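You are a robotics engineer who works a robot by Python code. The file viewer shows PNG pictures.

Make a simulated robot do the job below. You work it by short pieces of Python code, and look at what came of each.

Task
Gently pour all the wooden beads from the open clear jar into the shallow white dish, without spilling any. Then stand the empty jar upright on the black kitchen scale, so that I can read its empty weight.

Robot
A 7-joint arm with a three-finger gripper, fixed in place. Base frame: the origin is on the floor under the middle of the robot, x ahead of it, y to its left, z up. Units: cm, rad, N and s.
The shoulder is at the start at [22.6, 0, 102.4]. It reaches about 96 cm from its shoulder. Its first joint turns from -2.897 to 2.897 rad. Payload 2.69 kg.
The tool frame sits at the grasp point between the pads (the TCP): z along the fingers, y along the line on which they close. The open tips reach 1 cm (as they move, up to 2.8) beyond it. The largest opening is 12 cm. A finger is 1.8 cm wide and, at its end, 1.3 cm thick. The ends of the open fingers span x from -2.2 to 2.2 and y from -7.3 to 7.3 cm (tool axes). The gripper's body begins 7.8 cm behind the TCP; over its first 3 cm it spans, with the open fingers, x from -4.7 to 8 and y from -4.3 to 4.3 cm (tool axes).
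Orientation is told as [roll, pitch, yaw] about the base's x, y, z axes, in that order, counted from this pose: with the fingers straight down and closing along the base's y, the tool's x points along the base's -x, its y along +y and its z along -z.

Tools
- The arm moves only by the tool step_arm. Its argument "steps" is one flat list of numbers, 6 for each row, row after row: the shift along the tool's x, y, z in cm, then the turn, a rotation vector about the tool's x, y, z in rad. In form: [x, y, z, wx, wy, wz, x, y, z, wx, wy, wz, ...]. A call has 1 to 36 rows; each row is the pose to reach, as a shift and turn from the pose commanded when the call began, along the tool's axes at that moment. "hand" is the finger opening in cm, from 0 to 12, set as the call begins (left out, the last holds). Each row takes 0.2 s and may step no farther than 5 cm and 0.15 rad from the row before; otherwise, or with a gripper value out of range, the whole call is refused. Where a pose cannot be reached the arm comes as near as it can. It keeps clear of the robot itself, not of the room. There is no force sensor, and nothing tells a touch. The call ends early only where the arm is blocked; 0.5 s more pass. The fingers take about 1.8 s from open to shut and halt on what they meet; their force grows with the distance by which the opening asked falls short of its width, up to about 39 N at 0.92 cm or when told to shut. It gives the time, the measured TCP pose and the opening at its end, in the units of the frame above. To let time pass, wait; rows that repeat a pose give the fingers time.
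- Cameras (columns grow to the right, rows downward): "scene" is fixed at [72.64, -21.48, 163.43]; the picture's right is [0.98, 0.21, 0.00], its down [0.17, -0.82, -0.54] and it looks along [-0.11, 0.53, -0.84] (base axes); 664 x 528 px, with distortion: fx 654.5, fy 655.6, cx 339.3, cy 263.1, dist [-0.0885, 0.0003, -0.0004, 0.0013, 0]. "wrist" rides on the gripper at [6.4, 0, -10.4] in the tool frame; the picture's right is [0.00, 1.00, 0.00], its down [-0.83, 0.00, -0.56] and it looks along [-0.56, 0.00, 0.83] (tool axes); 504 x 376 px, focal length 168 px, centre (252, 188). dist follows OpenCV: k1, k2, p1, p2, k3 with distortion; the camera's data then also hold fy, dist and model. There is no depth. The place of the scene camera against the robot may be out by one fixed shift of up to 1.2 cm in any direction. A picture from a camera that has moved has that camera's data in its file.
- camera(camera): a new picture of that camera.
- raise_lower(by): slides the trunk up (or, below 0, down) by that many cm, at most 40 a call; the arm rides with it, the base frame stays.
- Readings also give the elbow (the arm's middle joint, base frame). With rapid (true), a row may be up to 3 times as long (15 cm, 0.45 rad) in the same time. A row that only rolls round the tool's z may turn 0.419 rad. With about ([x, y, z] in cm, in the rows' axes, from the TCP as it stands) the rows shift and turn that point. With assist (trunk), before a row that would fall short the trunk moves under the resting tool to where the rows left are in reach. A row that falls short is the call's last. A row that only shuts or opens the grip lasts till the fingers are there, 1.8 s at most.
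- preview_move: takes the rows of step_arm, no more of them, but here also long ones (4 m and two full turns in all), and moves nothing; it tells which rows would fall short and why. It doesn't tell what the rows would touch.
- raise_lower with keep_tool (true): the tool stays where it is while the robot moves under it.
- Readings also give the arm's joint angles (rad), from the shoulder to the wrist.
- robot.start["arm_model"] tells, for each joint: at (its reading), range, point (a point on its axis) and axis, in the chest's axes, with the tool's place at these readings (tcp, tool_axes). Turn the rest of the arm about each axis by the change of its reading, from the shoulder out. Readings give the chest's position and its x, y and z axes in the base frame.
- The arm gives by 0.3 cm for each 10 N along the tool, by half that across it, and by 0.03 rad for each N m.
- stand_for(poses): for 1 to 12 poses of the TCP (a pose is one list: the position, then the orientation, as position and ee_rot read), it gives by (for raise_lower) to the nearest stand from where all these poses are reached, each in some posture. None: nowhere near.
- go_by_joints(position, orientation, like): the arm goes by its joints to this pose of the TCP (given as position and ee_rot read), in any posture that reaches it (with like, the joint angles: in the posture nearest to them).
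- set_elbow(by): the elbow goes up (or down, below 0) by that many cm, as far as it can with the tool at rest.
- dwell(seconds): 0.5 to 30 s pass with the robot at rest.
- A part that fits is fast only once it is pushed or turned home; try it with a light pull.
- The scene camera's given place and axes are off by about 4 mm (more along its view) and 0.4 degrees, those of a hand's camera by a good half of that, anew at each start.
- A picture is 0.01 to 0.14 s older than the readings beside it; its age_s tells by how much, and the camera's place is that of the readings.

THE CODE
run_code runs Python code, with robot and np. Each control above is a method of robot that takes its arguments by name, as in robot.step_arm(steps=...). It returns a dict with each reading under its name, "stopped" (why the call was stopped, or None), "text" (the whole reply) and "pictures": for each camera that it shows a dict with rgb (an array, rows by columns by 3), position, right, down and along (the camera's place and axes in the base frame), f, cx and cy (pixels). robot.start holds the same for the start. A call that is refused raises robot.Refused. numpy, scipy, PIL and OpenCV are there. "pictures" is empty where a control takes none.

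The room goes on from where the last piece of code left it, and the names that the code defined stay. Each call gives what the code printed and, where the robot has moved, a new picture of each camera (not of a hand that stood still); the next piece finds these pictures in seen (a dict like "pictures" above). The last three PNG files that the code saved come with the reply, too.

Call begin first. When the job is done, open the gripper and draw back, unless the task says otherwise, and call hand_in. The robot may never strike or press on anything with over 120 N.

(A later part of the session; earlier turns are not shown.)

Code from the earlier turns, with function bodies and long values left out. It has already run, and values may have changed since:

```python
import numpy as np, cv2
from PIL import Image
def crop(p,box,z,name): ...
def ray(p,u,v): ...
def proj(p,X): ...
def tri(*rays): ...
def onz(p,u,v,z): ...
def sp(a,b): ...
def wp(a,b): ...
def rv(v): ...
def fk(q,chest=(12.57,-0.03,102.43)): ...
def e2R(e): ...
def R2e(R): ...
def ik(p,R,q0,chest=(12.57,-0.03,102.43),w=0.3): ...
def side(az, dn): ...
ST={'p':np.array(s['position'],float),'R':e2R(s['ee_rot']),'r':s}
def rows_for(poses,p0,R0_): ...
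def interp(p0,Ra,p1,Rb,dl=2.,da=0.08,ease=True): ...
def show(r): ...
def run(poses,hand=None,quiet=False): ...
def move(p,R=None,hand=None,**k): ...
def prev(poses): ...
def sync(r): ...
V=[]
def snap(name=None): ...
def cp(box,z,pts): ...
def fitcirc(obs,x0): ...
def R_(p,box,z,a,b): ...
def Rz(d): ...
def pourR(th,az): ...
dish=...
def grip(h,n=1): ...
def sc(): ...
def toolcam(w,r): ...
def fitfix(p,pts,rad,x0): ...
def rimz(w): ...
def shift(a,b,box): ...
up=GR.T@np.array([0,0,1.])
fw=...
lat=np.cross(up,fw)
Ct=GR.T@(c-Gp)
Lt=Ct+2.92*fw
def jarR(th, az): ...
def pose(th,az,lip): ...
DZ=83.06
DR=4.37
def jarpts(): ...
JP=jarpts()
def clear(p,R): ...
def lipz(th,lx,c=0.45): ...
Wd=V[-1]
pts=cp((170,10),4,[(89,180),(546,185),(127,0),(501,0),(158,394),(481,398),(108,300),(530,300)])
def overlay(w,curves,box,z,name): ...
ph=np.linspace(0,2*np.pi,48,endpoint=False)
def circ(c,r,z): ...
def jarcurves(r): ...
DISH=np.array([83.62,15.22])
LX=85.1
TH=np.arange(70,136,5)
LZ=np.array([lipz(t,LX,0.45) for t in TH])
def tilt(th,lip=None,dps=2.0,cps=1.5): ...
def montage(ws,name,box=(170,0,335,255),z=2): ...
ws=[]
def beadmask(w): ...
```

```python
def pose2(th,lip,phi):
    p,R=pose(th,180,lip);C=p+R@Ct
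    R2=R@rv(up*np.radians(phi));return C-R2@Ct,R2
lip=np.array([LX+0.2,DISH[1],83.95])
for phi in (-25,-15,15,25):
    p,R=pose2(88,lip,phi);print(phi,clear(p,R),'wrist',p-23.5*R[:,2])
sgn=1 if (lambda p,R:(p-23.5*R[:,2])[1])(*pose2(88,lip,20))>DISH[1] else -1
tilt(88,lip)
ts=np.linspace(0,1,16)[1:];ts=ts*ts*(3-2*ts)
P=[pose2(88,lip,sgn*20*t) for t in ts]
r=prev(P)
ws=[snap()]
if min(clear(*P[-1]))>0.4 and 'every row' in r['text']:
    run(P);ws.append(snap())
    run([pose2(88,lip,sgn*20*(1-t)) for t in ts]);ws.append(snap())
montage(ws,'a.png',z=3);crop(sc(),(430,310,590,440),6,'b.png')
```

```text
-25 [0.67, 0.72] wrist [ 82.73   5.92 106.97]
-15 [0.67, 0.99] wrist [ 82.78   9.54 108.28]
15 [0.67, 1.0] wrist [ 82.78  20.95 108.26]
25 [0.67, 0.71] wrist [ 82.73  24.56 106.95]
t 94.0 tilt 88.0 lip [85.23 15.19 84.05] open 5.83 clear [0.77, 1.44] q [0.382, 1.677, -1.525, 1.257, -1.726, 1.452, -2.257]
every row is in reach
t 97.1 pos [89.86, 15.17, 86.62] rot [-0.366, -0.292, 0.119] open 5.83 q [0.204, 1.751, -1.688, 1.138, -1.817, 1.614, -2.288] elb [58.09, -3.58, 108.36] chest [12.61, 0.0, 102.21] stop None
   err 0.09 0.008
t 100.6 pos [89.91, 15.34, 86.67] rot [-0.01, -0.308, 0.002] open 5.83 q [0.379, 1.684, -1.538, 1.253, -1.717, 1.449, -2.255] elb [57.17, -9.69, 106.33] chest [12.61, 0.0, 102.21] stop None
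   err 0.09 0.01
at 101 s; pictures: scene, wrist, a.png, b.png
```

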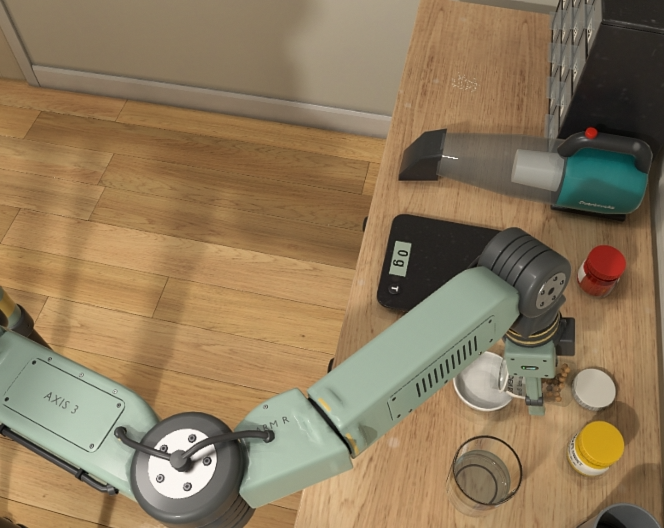

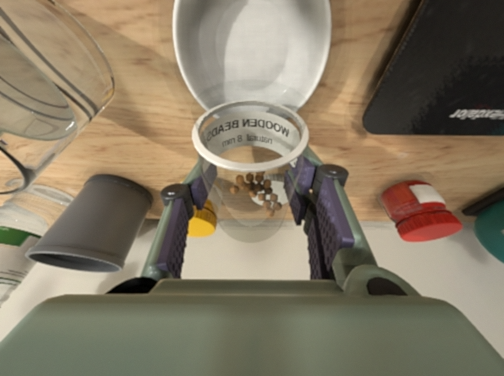

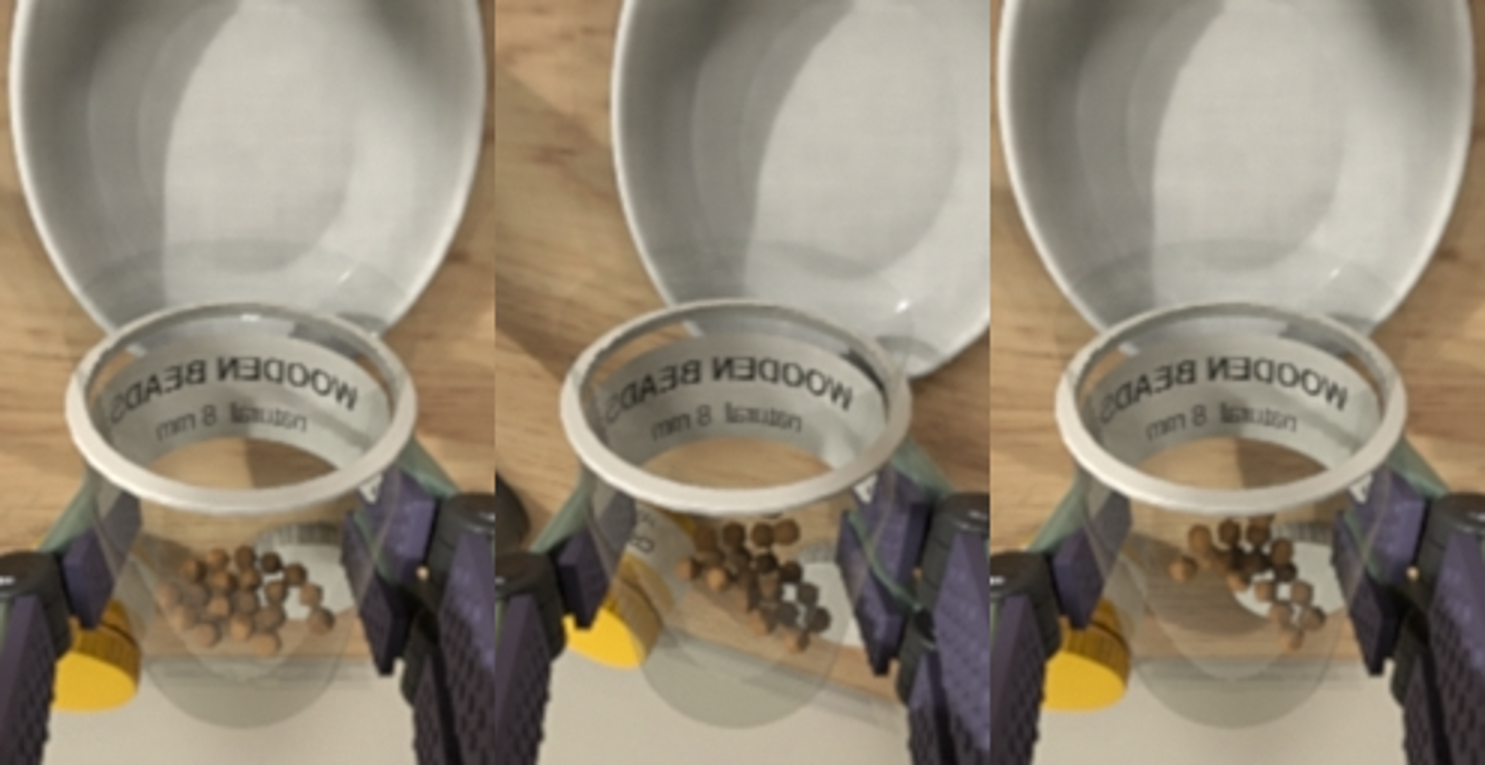

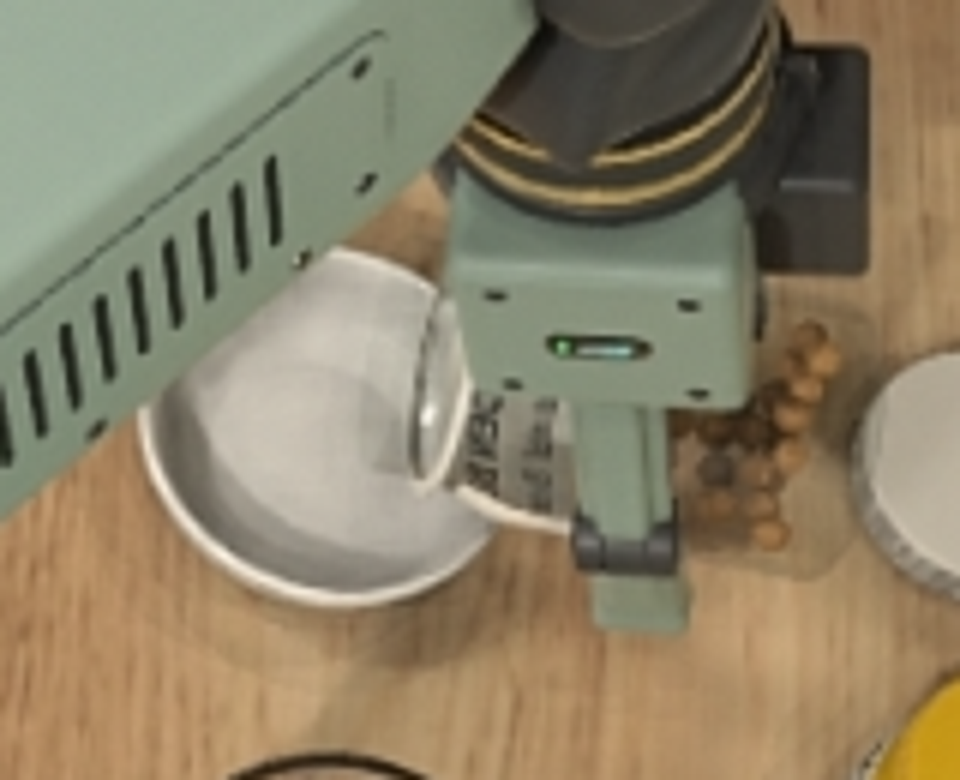

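```python
ws=[]
tilt(90,dps=1.5)
for th in (91,92,93,94):
    tilt(th,dps=1.2);robot.dwell(seconds=1.0);ws.append(snap())
montage(ws,'a.png');crop(sc(),(430,310,590,440),6,'b.png')
```

```text
t 102.6 tilt 90.1 lip [85.08 15.29 83.81] open 5.83 clear [0.63, 1.25] q [0.407, 1.684, -1.541, 1.312, -1.745, 1.419, -2.218]
t 103.8 tilt 91.4 lip [85.04 15.25 83.78] open 5.83 clear [0.65, 1.26] q [0.415, 1.686, -1.546, 1.337, -1.763, 1.408, -2.199]
t 106.0 tilt 92.2 lip [85.09 15.23 83.76] open 5.83 clear [0.68, 1.32] q [0.424, 1.688, -1.546, 1.358, -1.775, 1.398, -2.185]
t 108.3 tilt 93.2 lip [85.17 15.24 83.57] open 5.83 clear [0.53, 1.35] q [0.436, 1.686, -1.548, 1.382, -1.789, 1.384, -2.168]
t 110.6 tilt 94.4 lip [85.08 15.26 83.6 ] open 5.83 clear [0.62, 1.3] q [0.443, 1.691, -1.553, 1.403, -1.806, 1.375, -2.154]
at 112 s; pictures: scene, wrist, a.png, b.png
```

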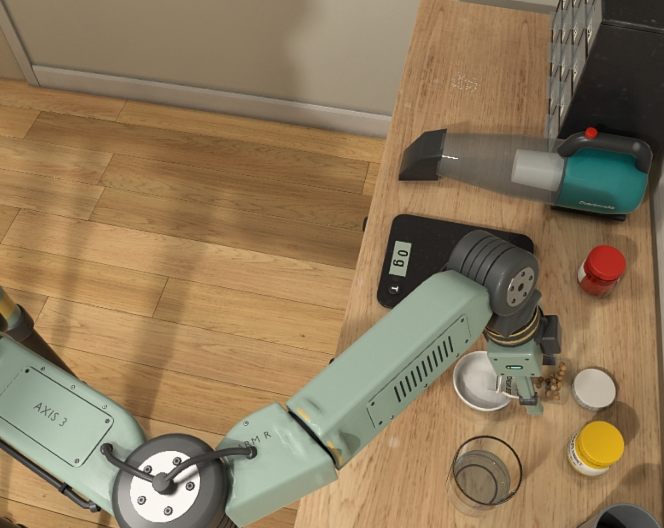

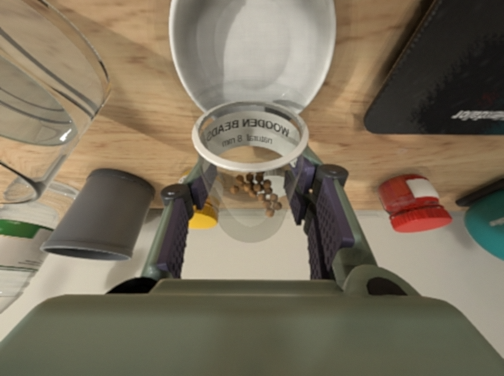

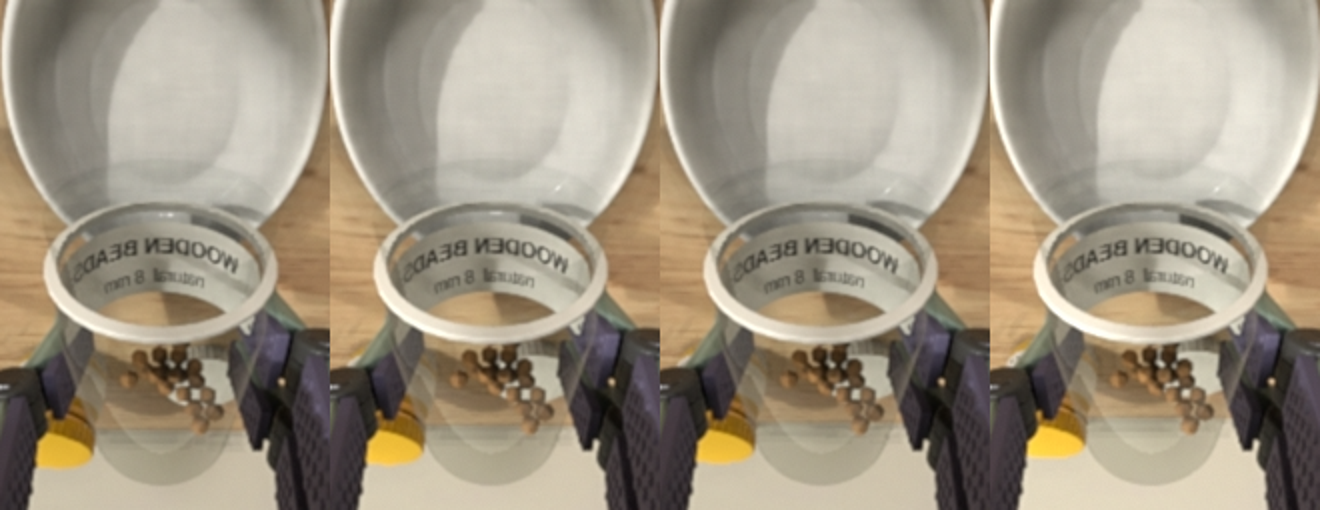

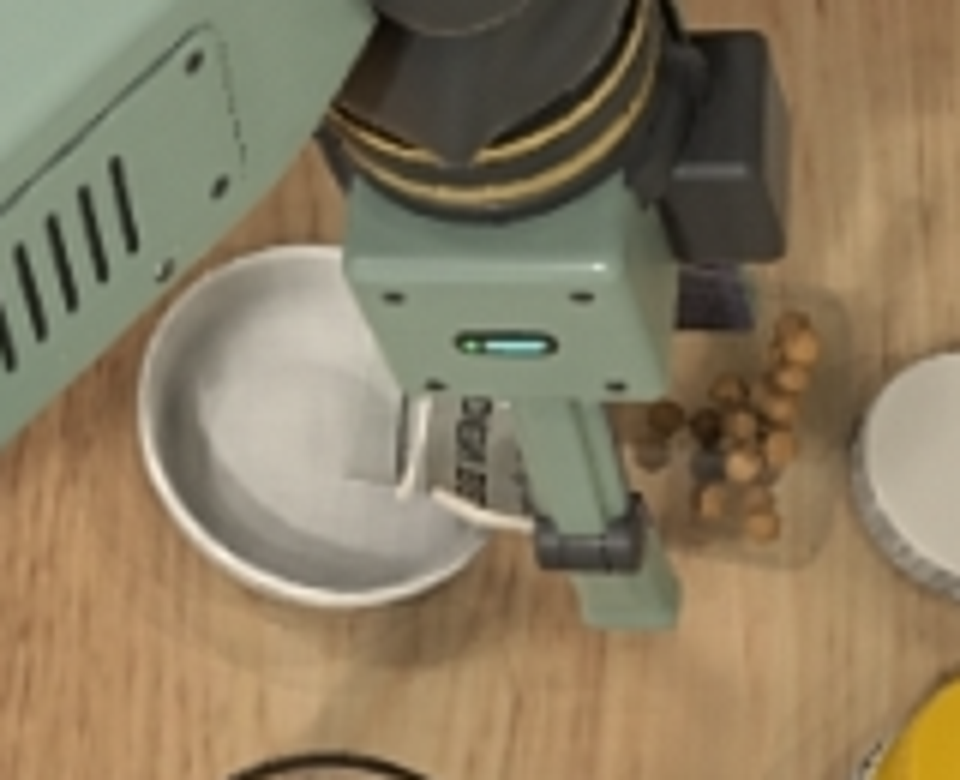

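```python
ws=[]
for th in (95,96,97,98):
    tilt(th,dps=1.2);robot.dwell(seconds=1.0);ws.append(snap())
montage(ws,'a.png');crop(sc(),(430,310,590,440),6,'b.png')
```

```text
t 113.1 tilt 95.2 lip [85.09 15.17 83.67] open 5.83 clear [0.73, 1.36] q [0.452, 1.691, -1.553, 1.421, -1.819, 1.365, -2.138]
t 115.6 tilt 96.4 lip [85.12 15.07 83.45] open 5.83 clear [0.56, 1.29] q [0.461, 1.693, -1.56, 1.445, -1.84, 1.356, -2.119]
t 117.7 tilt 97.1 lip [84.91 15.15 83.42] open 5.83 clear [0.58, 1.17] q [0.466, 1.693, -1.56, 1.459, -1.847, 1.351, -2.108]
t 119.8 tilt 97.8 lip [85.02 15.19 83.58] open 5.83 clear [0.76, 1.34] q [0.475, 1.695, -1.562, 1.477, -1.862, 1.339, -2.094]
at 123 s; pictures: scene, wrist, a.png, b.png
```

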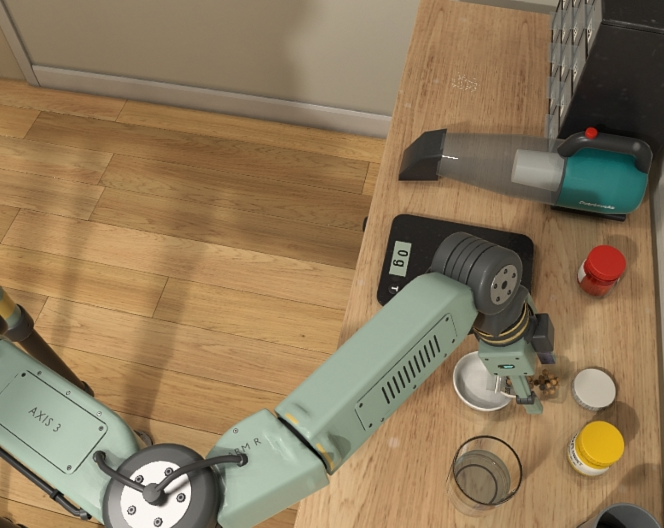

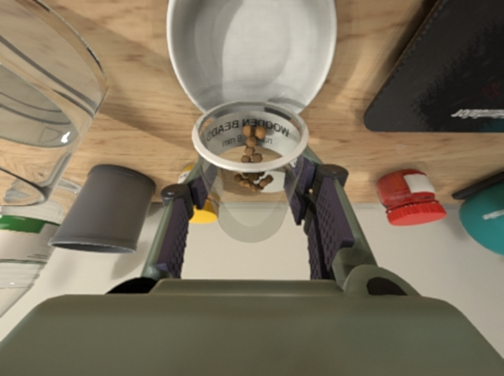

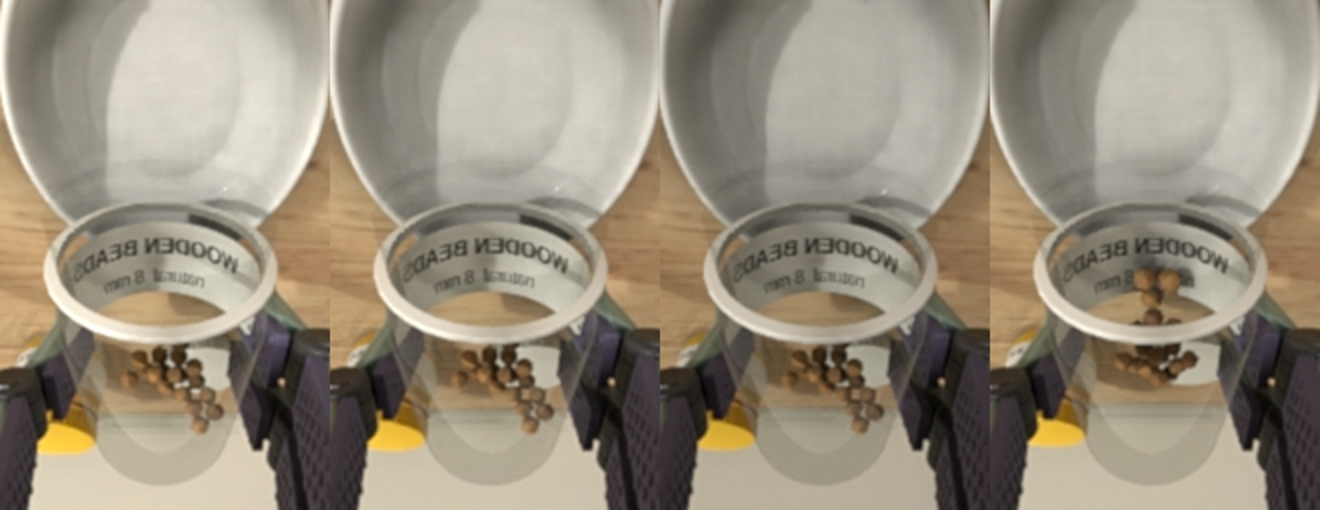

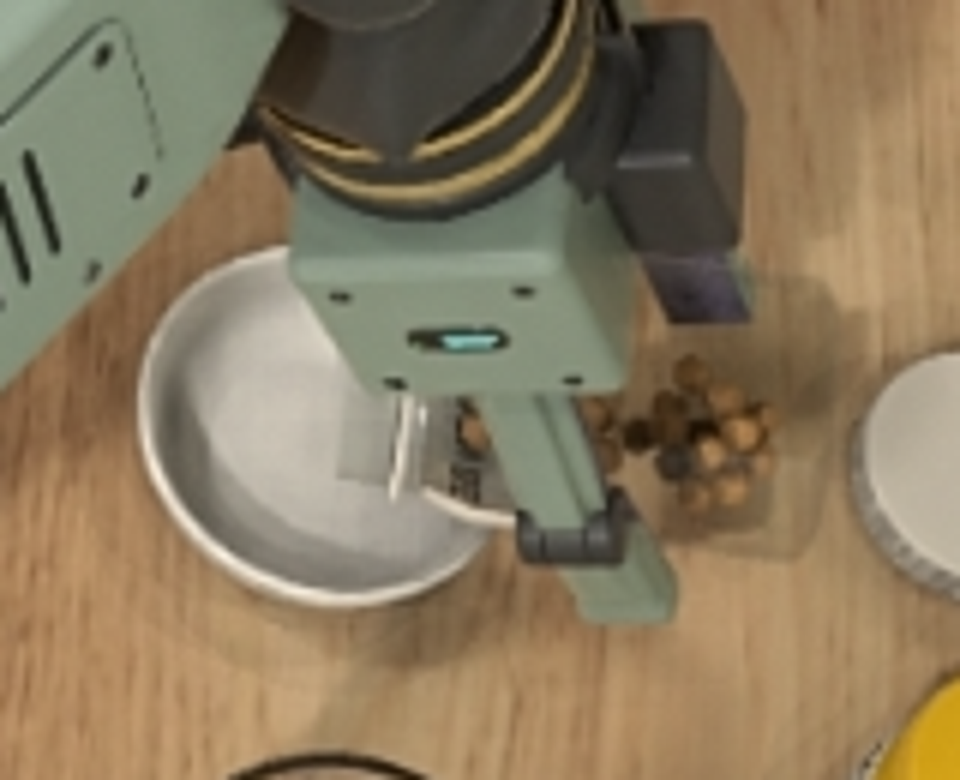

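```python
w=V[-1];T=toolcam(w,robot.dwell(seconds=0.5))
ring=np.outer(np.cos(ph),fw)+np.outer(np.sin(ph),lat)
avg=np.mean([x['rgb'].astype(float) for x in V[-10:]],0)
a=np.clip((avg-np.percentile(avg[60:110,200:300],2))*3,0,255).astype(np.uint8)
crop(dict(rgb=a),(170,50,335,190),6,'b.png')
overlay(dict(T,rgb=avg.astype(np.uint8)),[(Ct+1.0*up+2.8*ring,(255,0,0)),(Ct+1.5*up+2.8*ring,(0,0,255))],(170,50,335,190),6,'a.png')
print(avg[70:105,246:256].mean((1,2)).round())
for h in (0,.5,1,1.2,1.4,1.6):print(h,proj(T,Ct+h*up+2.8*fw),proj(T,Ct+h*up+2.8*lat),proj(T,Ct+h*up-2.8*fw))
```

```text
[187. 187. 187. 186. 185. 184. 181. 179. 178. 173. 169. 169. 169. 168. 165. 162. 161. 160. 161. 163. 166. 169. 171. 171. 169. 166. 166. 167. 167.
 170. 165. 144. 124. 113. 115.]
0 [[252.79  98.02]] [[196.55 124.84]] [[252.78 166.06]]
0.5 [[252.88  89.07]] [[193.81 115.37]] [[252.92 156.74]]
1 [[252.97  79.35]] [[190.78 104.9 ]] [[253.07 146.14]]
1.2 [[253.02  75.22]] [[189.48 100.38]] [[253.14 141.49]]
1.4 [[253.06  70.94]] [[188.12  95.67]] [[253.22 136.56]]
1.6 [[253.1  66.5]] [[186.69  90.75]] [[253.29 131.34]]
at 123 s; pictures: scene, wrist, b.png, a.png
```

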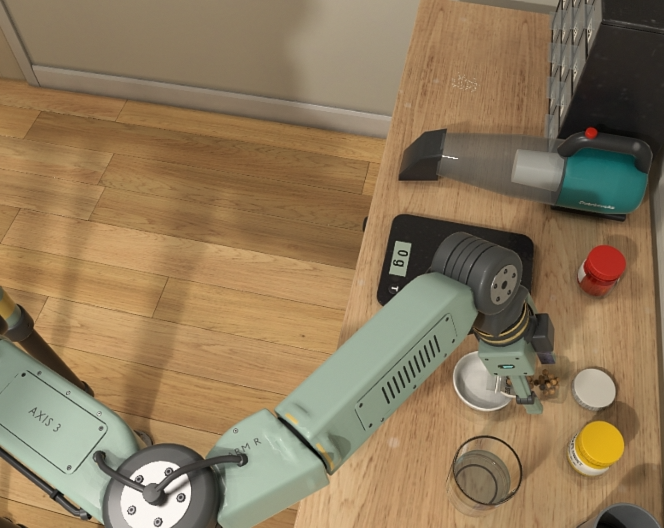

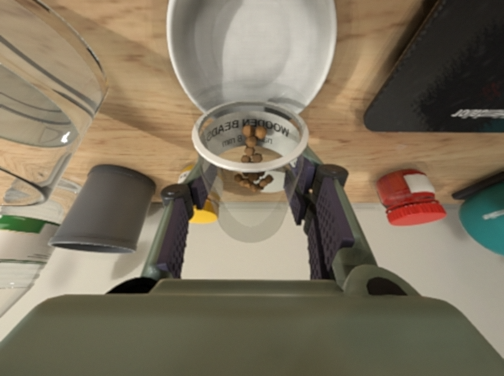

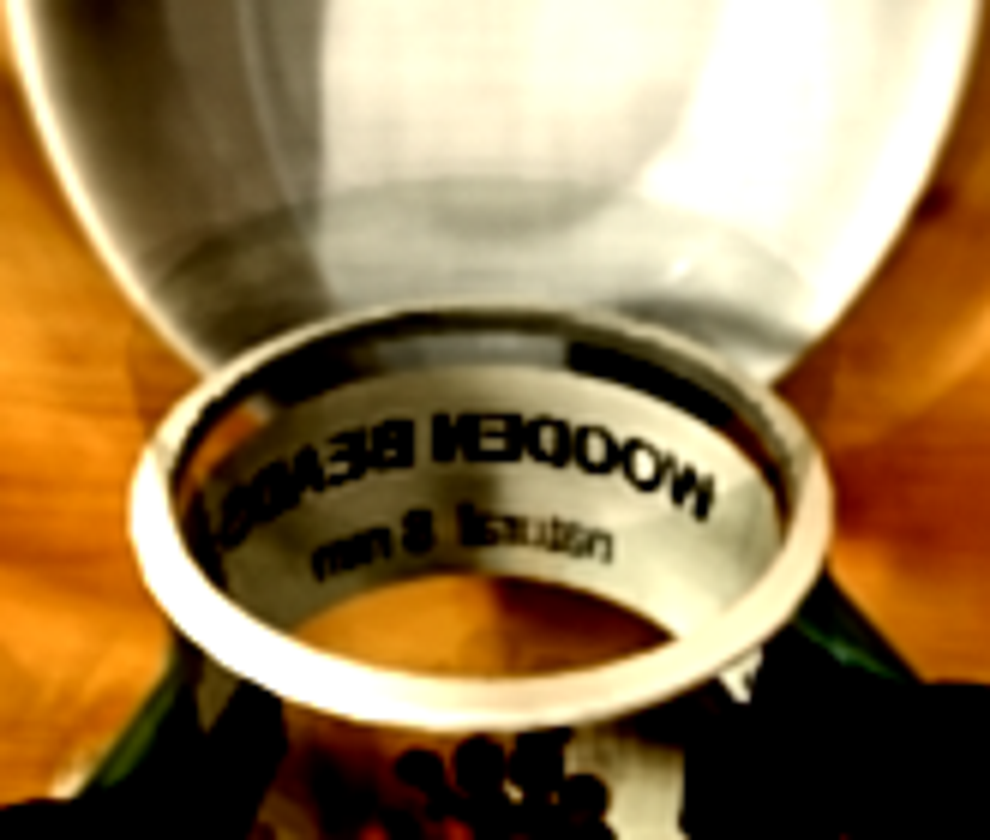

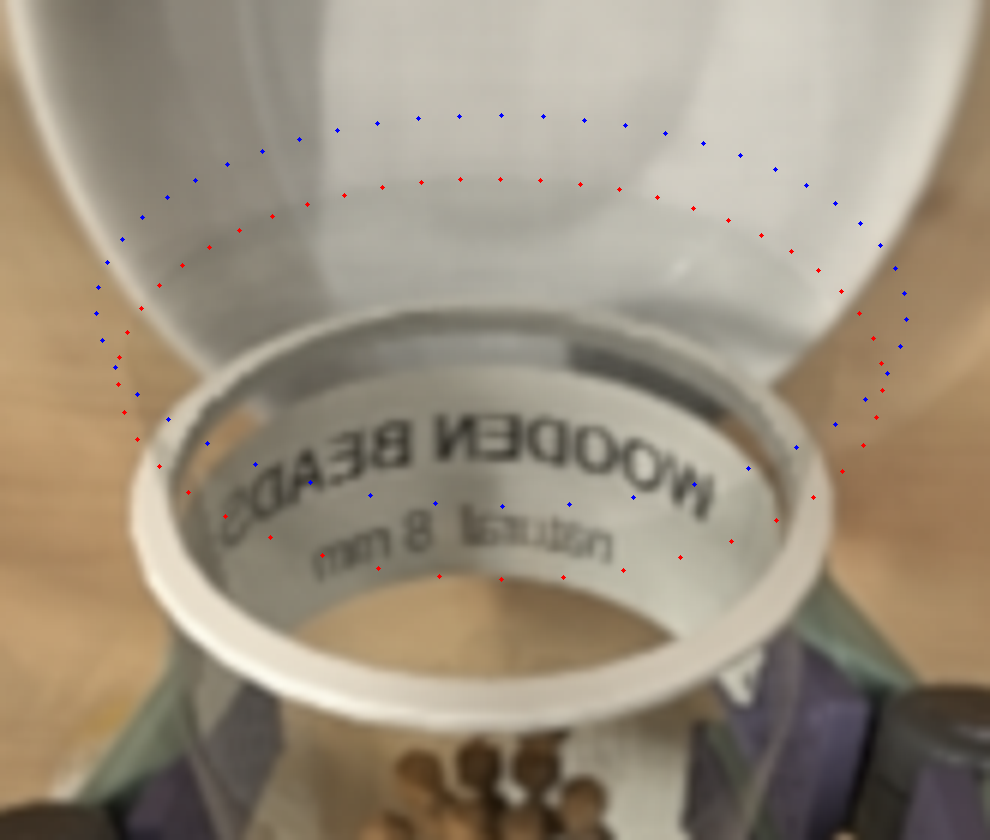

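```python
JP=np.vstack([JP]+[Ct+a*up+2.75*ring for a in np.arange(0.1,1.31,0.1)])
Lt_old=Lt.copy();Lt=Ct+1.2*up+2.7*fw
ST['lip']=ST['p']+ST['R']@Lt;print('true lip now',ST['lip'])
LX=84.7
TH=np.arange(85,141,5);LZ=np.array([lipz(t,LX,0.45) for t in TH]);print(LZ);LZ=np.maximum(LZ,82.6)
ws=[]
tilt(98,cps=0.5);ws.append(snap())
for th in (99,100,101):
    tilt(th,dps=1.2);robot.dwell(seconds=1.0);ws.append(snap())
montage(ws,'a.png');crop(sc(),(430,310,590,440),6,'b.png')
```

```text
true lip now [83.88 15.22 83.35]
[84.15 83.9  83.6  83.35 83.1  82.8  82.55 82.25 81.9  81.55 81.55 81.6 ]
t 125.3 tilt 97.8 lip [84.6  15.18 83.72] open 5.83 clear [0.74, 2.02] q [0.459, 1.693, -1.562, 1.438, -1.857, 1.333, -2.119]
t 126.4 tilt 99.1 lip [84.75 15.11 83.54] open 5.83 clear [0.6, 2.1] q [0.468, 1.696, -1.569, 1.461, -1.878, 1.326, -2.098]
t 128.6 tilt 99.9 lip [84.65 15.22 83.56] open 5.83 clear [0.68, 2.06] q [0.476, 1.696, -1.571, 1.482, -1.894, 1.316, -2.08]
t 130.7 tilt 101.1 lip [84.71 15.18 83.47] open 5.83 clear [0.64, 2.11] q [0.48, 1.7, -1.576, 1.499, -1.915, 1.309, -2.063]
at 132 s; pictures: scene, wrist, a.png, b.png
```

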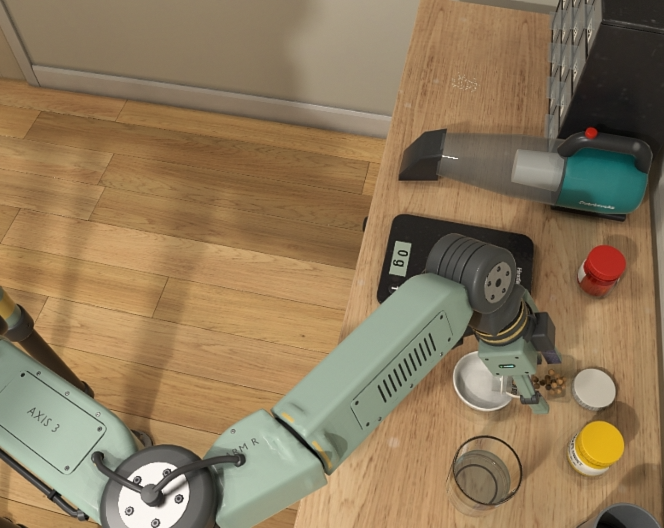

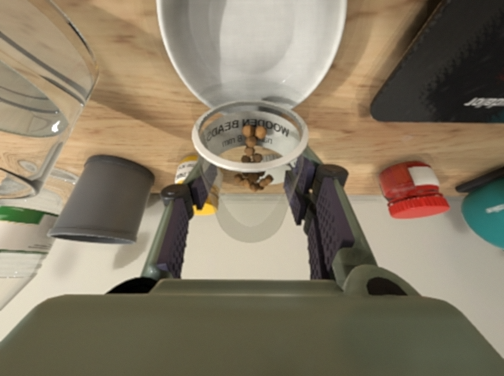

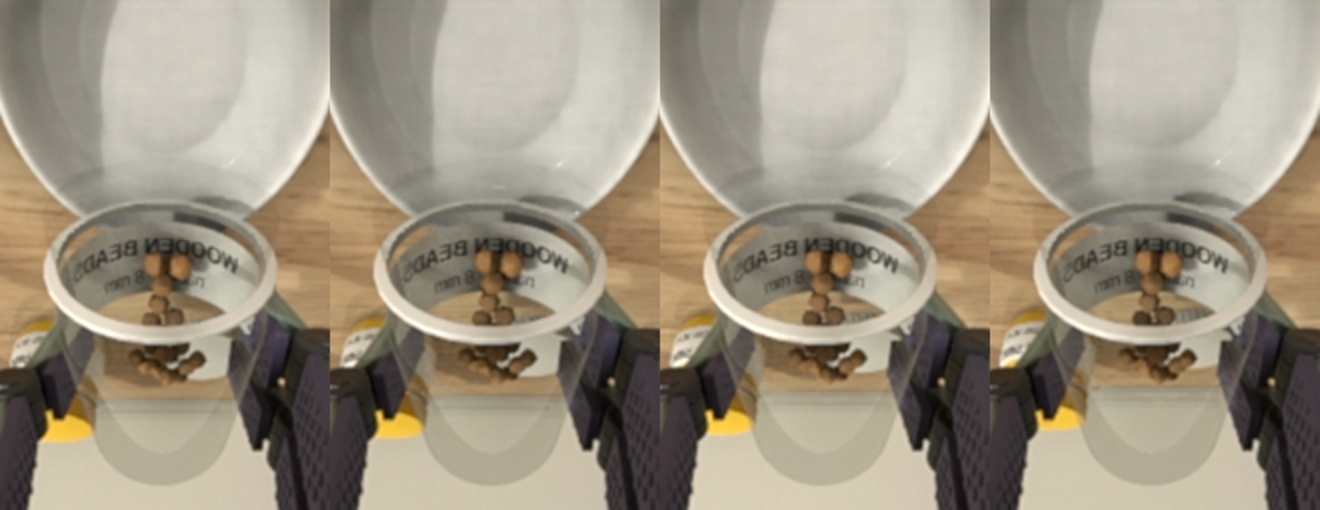

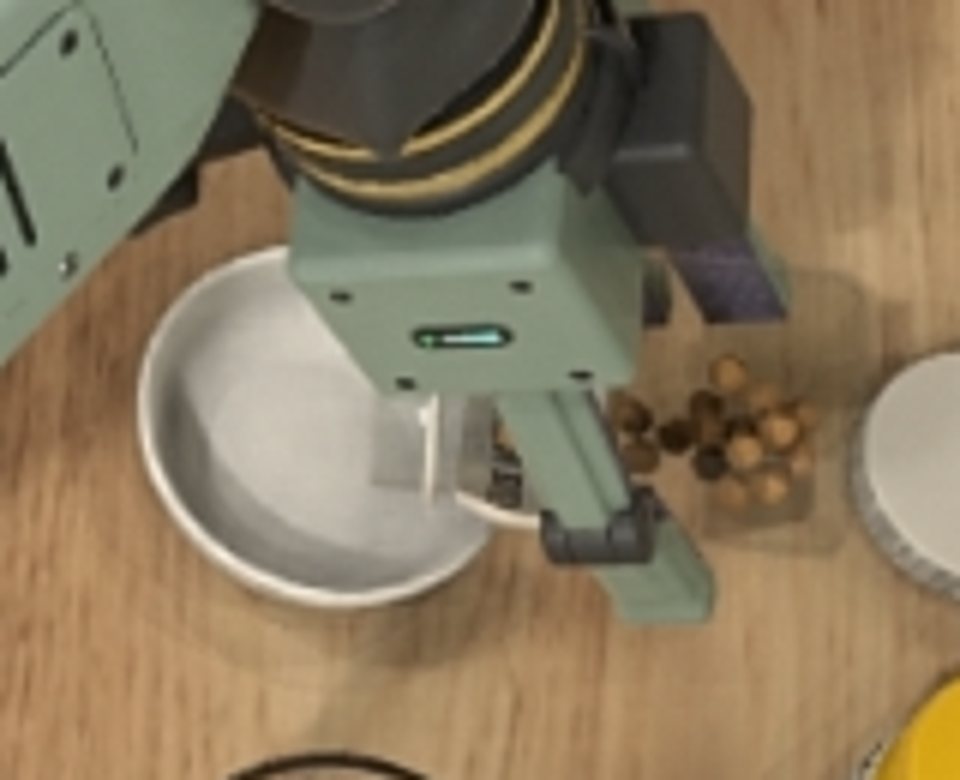

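```python
ws=[]
for th in (102.5,104,105.5,107):
    tilt(th,dps=1.2);robot.dwell(seconds=1.0);ws.append(snap())
montage(ws,'a.png');crop(sc(),(430,310,590,440),6,'b.png')
```

```text
t 133.2 tilt 102.6 lip [84.7  15.24 83.44] open 5.83 clear [0.69, 2.11] q [0.492, 1.7, -1.578, 1.527, -1.939, 1.293, -2.039]
t 135.7 tilt 104.2 lip [84.68 15.13 83.24] open 5.83 clear [0.58, 2.06] q [0.504, 1.689, -1.574, 1.557, -1.979, 1.295, -2.016]
t 138.3 tilt 105.6 lip [84.65 15.43 83.19] open 5.83 clear [0.61, 1.98] q [0.51, 1.691, -1.581, 1.581, -2.011, 1.285, -1.99]
t 141.0 tilt 107.3 lip [84.64 15.32 83.19] open 5.83 clear [0.7, 2.05] q [0.524, 1.691, -1.585, 1.609, -2.039, 1.272, -1.962]
at 142 s; pictures: scene, wrist, a.png, b.png
```

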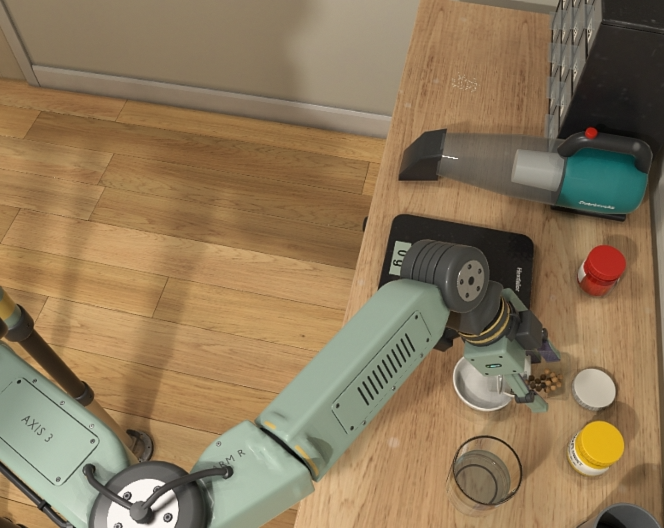

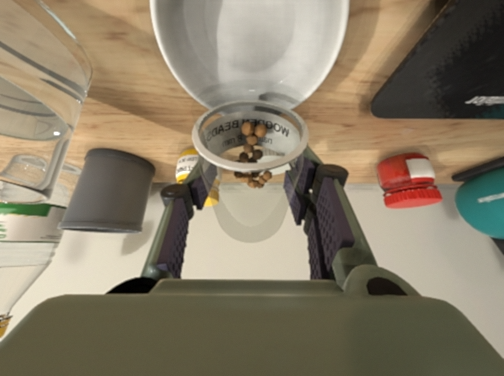

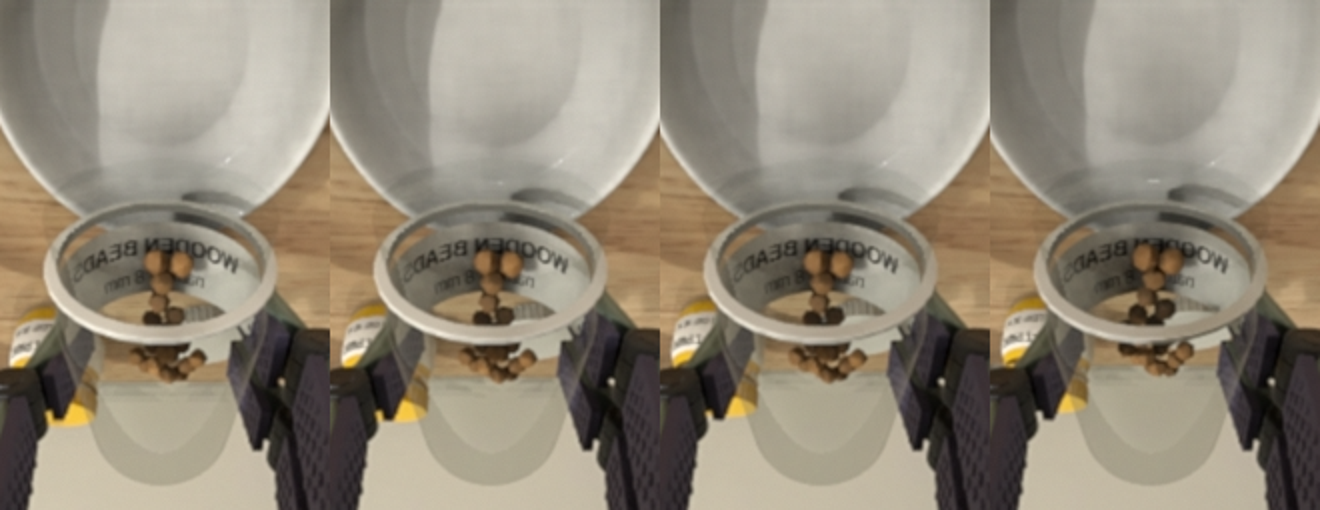

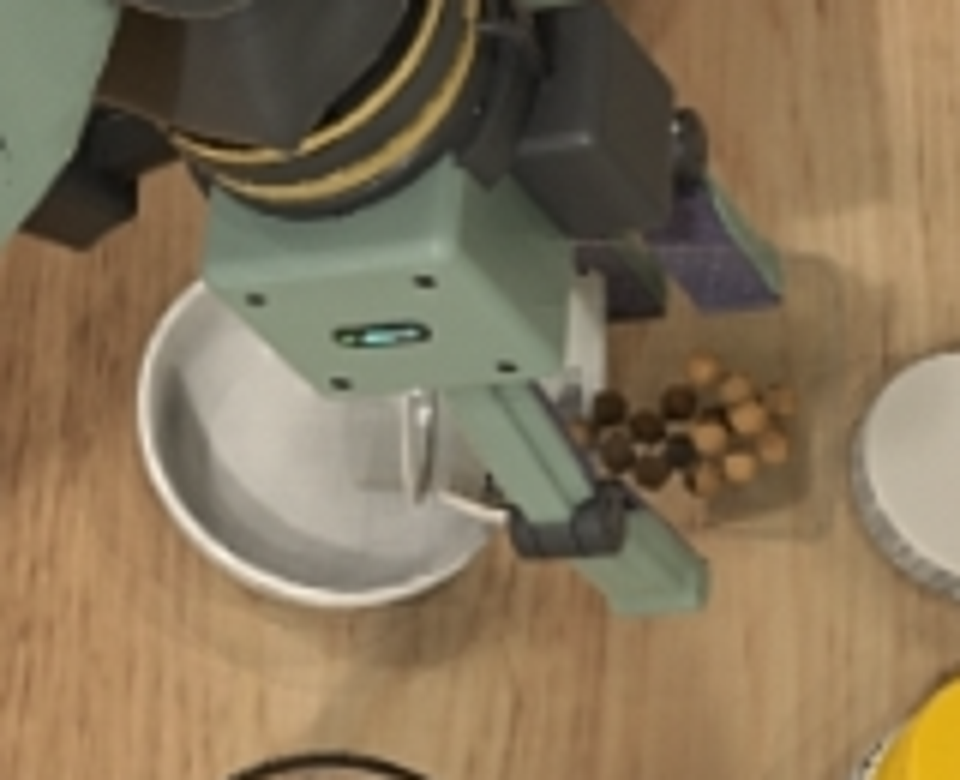

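```python
ws=[]
for th in (108,109,110,111):
    tilt(th,dps=1.2);robot.dwell(seconds=1.2);ws.append(snap())
montage(ws,'a.png');crop(sc(),(430,310,590,440),6,'b.png')
```

```text
t 143.6 tilt 108.1 lip [84.68 15.25 83.1 ] open 5.83 clear [0.65, 2.09] q [0.529, 1.693, -1.59, 1.625, -2.059, 1.267, -1.946]
t 145.9 tilt 109.3 lip [84.64 15.18 82.91] open 5.83 clear [0.54, 2.02] q [0.538, 1.691, -1.595, 1.648, -2.084, 1.262, -1.923]
t 148.4 tilt 110.3 lip [84.79 15.19 82.85] open 5.83 clear [0.49, 2.13] q [0.539, 1.693, -1.6, 1.66, -2.105, 1.258, -1.908]
t 150.9 tilt 111.4 lip [84.67 15.23 82.92] open 5.83 clear [0.65, 2.08] q [0.548, 1.693, -1.602, 1.679, -2.128, 1.251, -1.888]
at 152 s; pictures: scene, wrist, a.png, b.png
```

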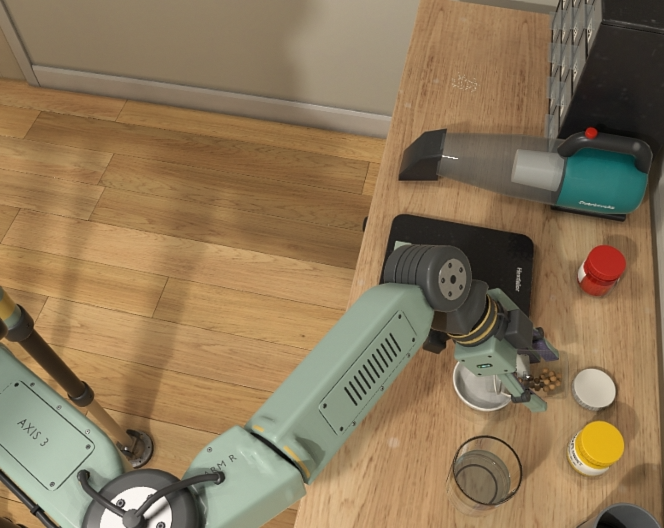

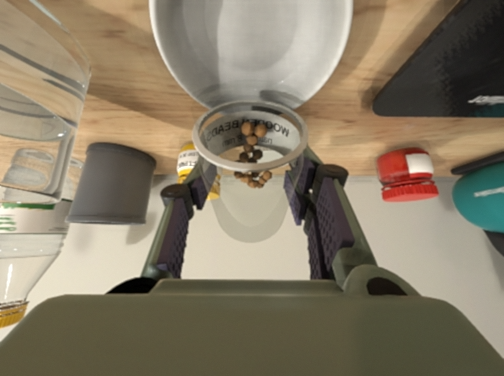

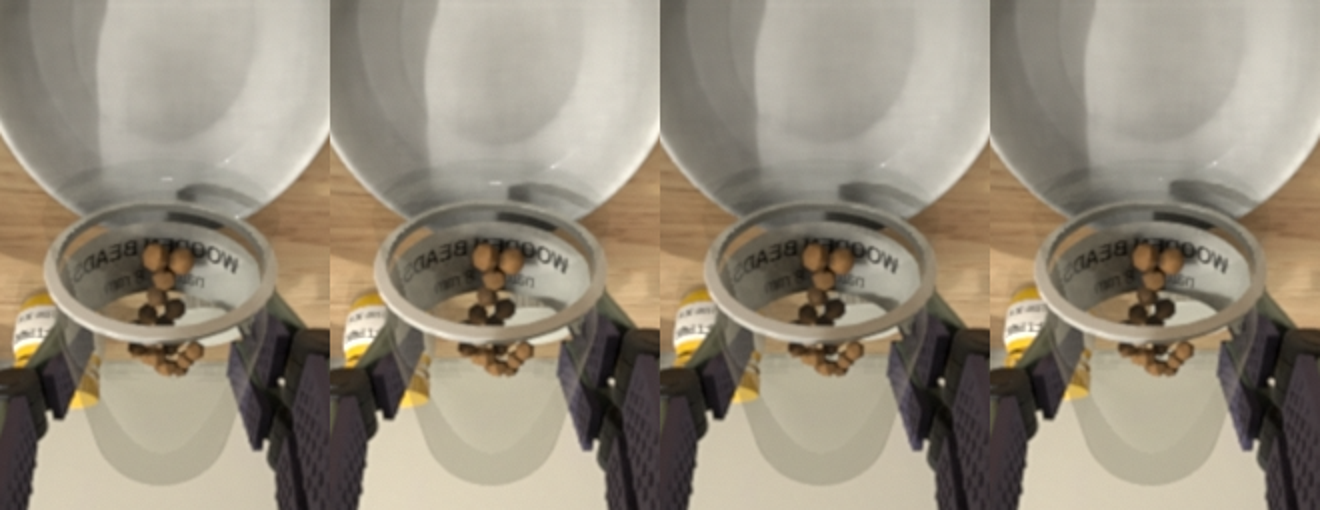

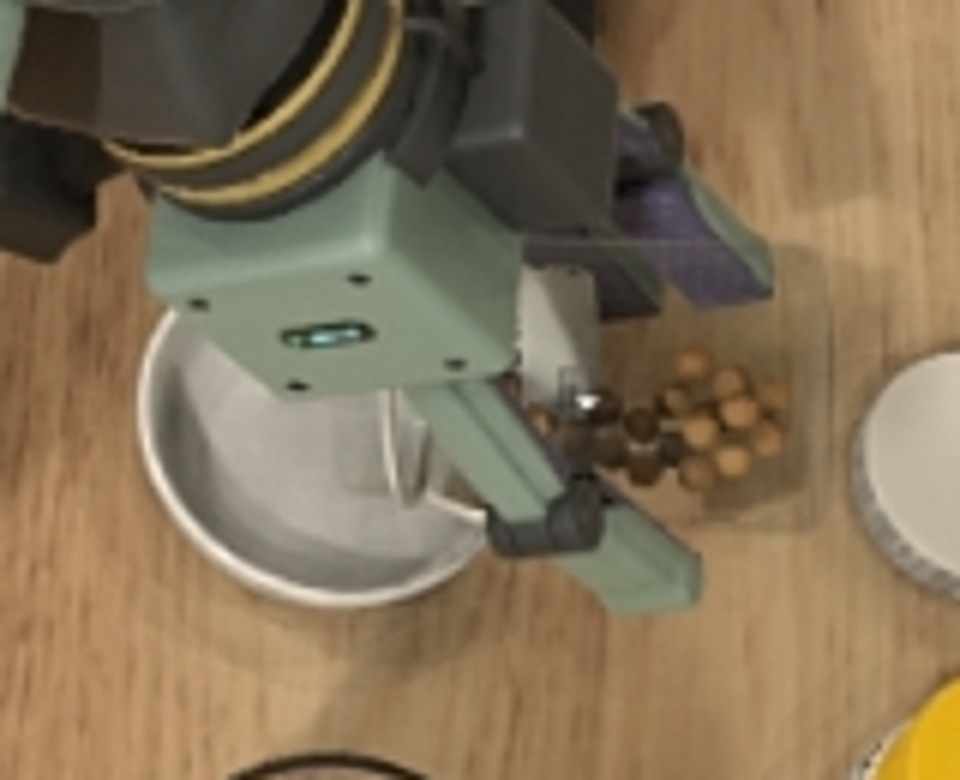

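```python
def roll(phis,dps=6):
    cur=0;P=[]
    for f in phis:
        n=max(3,int(np.ceil(abs(f-cur)/dps/0.2)));ts=np.arange(1,n+1)/n;ts=0.5*ts+0.5*ts*ts*(3-2*ts)
        seg=[pose2(ST['th'],ST['lip'],cur+(f-cur)*t) for t in ts];cur=f
        c=clear(*seg[-1]);assert min(c)>0.35,c
        r=run(seg,quiet=True);ws.append(snap());print(f,r['position'],r['opening'],c)
tilt(104,dps=3)
ws=[snap()]
roll([20,-8,0])
montage(ws,'a.png');crop(sc(),(430,310,590,440),6,'b.png')
```

```text
t 154.8 tilt 104.3 lip [84.58 15.08 83.37] open 5.83 clear [0.74, 2.0] q [0.503, 1.696, -1.58, 1.555, -1.976, 1.29, -2.016]
20 [89.44, 15.18, 87.31] 5.83 [0.48, 1.4]
-8 [89.65, 15.33, 87.26] 5.83 [0.48, 1.78]
0 [89.58, 15.29, 87.16] 5.83 [0.48, 2.06]
at 166 s; pictures: scene, wrist, a.png, b.png
```

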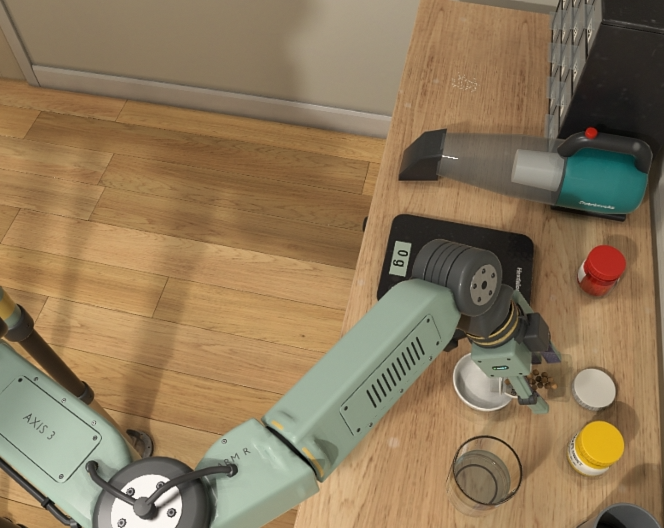

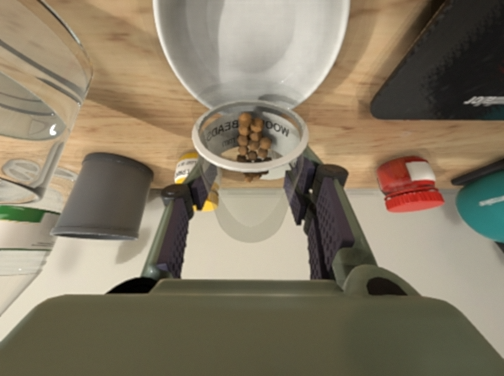

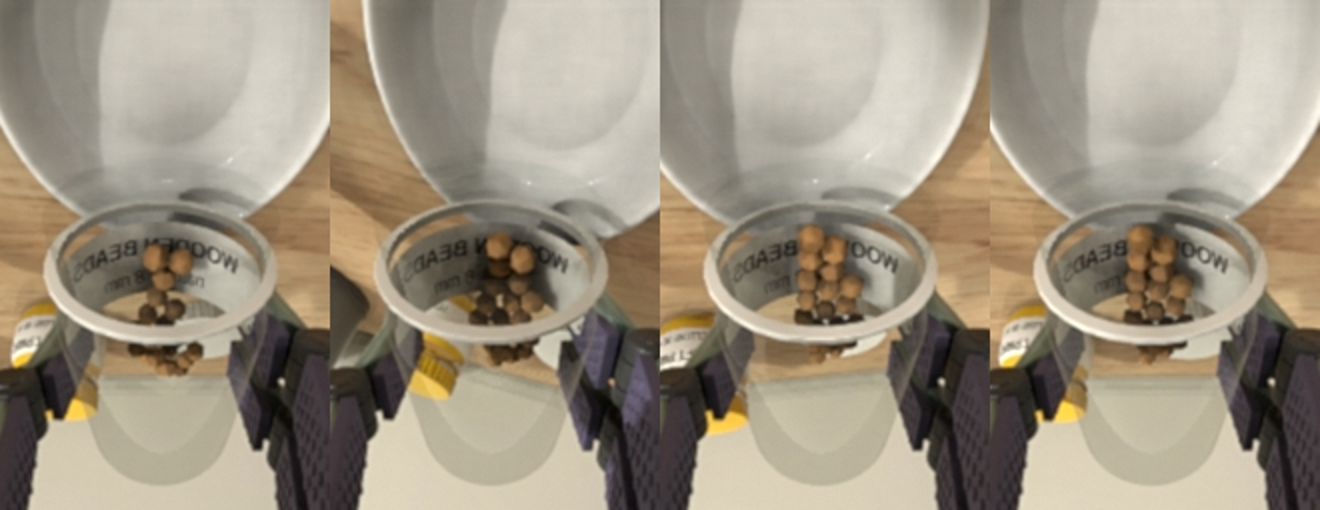

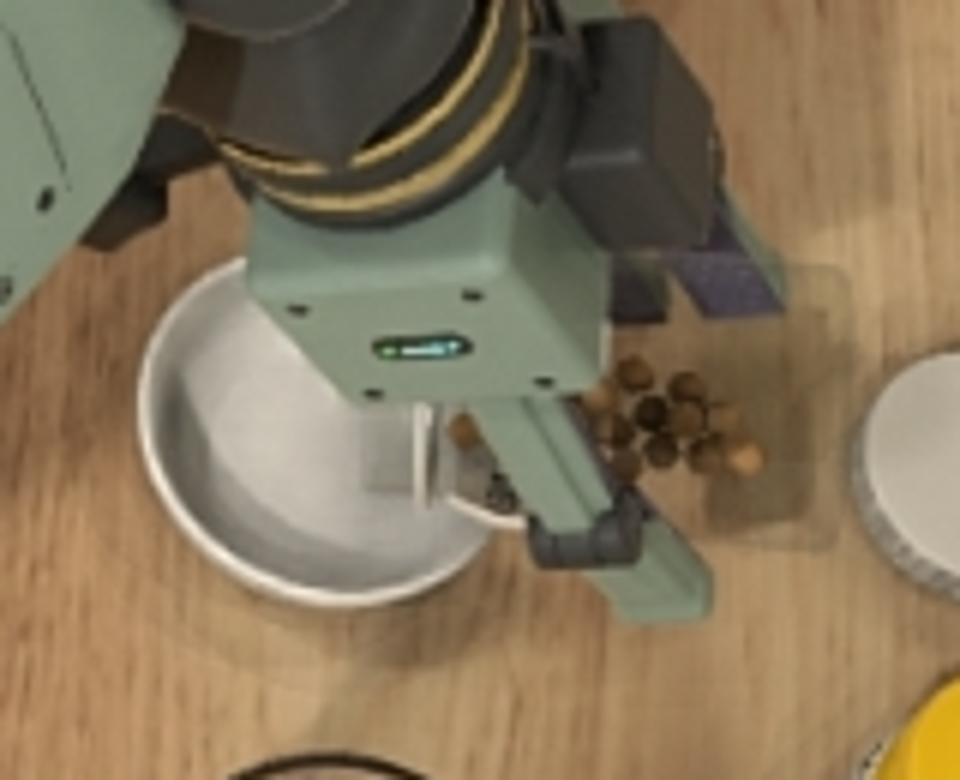

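```python
tilt(108,dps=2)
ws=[]
roll([22,-8,22,0])
montage(ws,'a.png');crop(sc(),(430,310,590,440),6,'b.png')
```

```text
t 168.0 tilt 108.2 lip [84.68 15.18 82.94] open 5.83 clear [0.51, 2.04] q [0.532, 1.696, -1.595, 1.628, -2.056, 1.257, -1.946]
22 [89.32, 15.25, 87.26] 5.83 [0.47, 1.34]
-8 [89.29, 15.3, 87.41] 5.83 [0.47, 1.75]
22 [89.28, 15.2, 87.31] 5.83 [0.47, 1.34]
0 [89.24, 15.16, 87.31] 5.83 [0.47, 2.05]
at 189 s; pictures: scene, wrist, a.png, b.png
```

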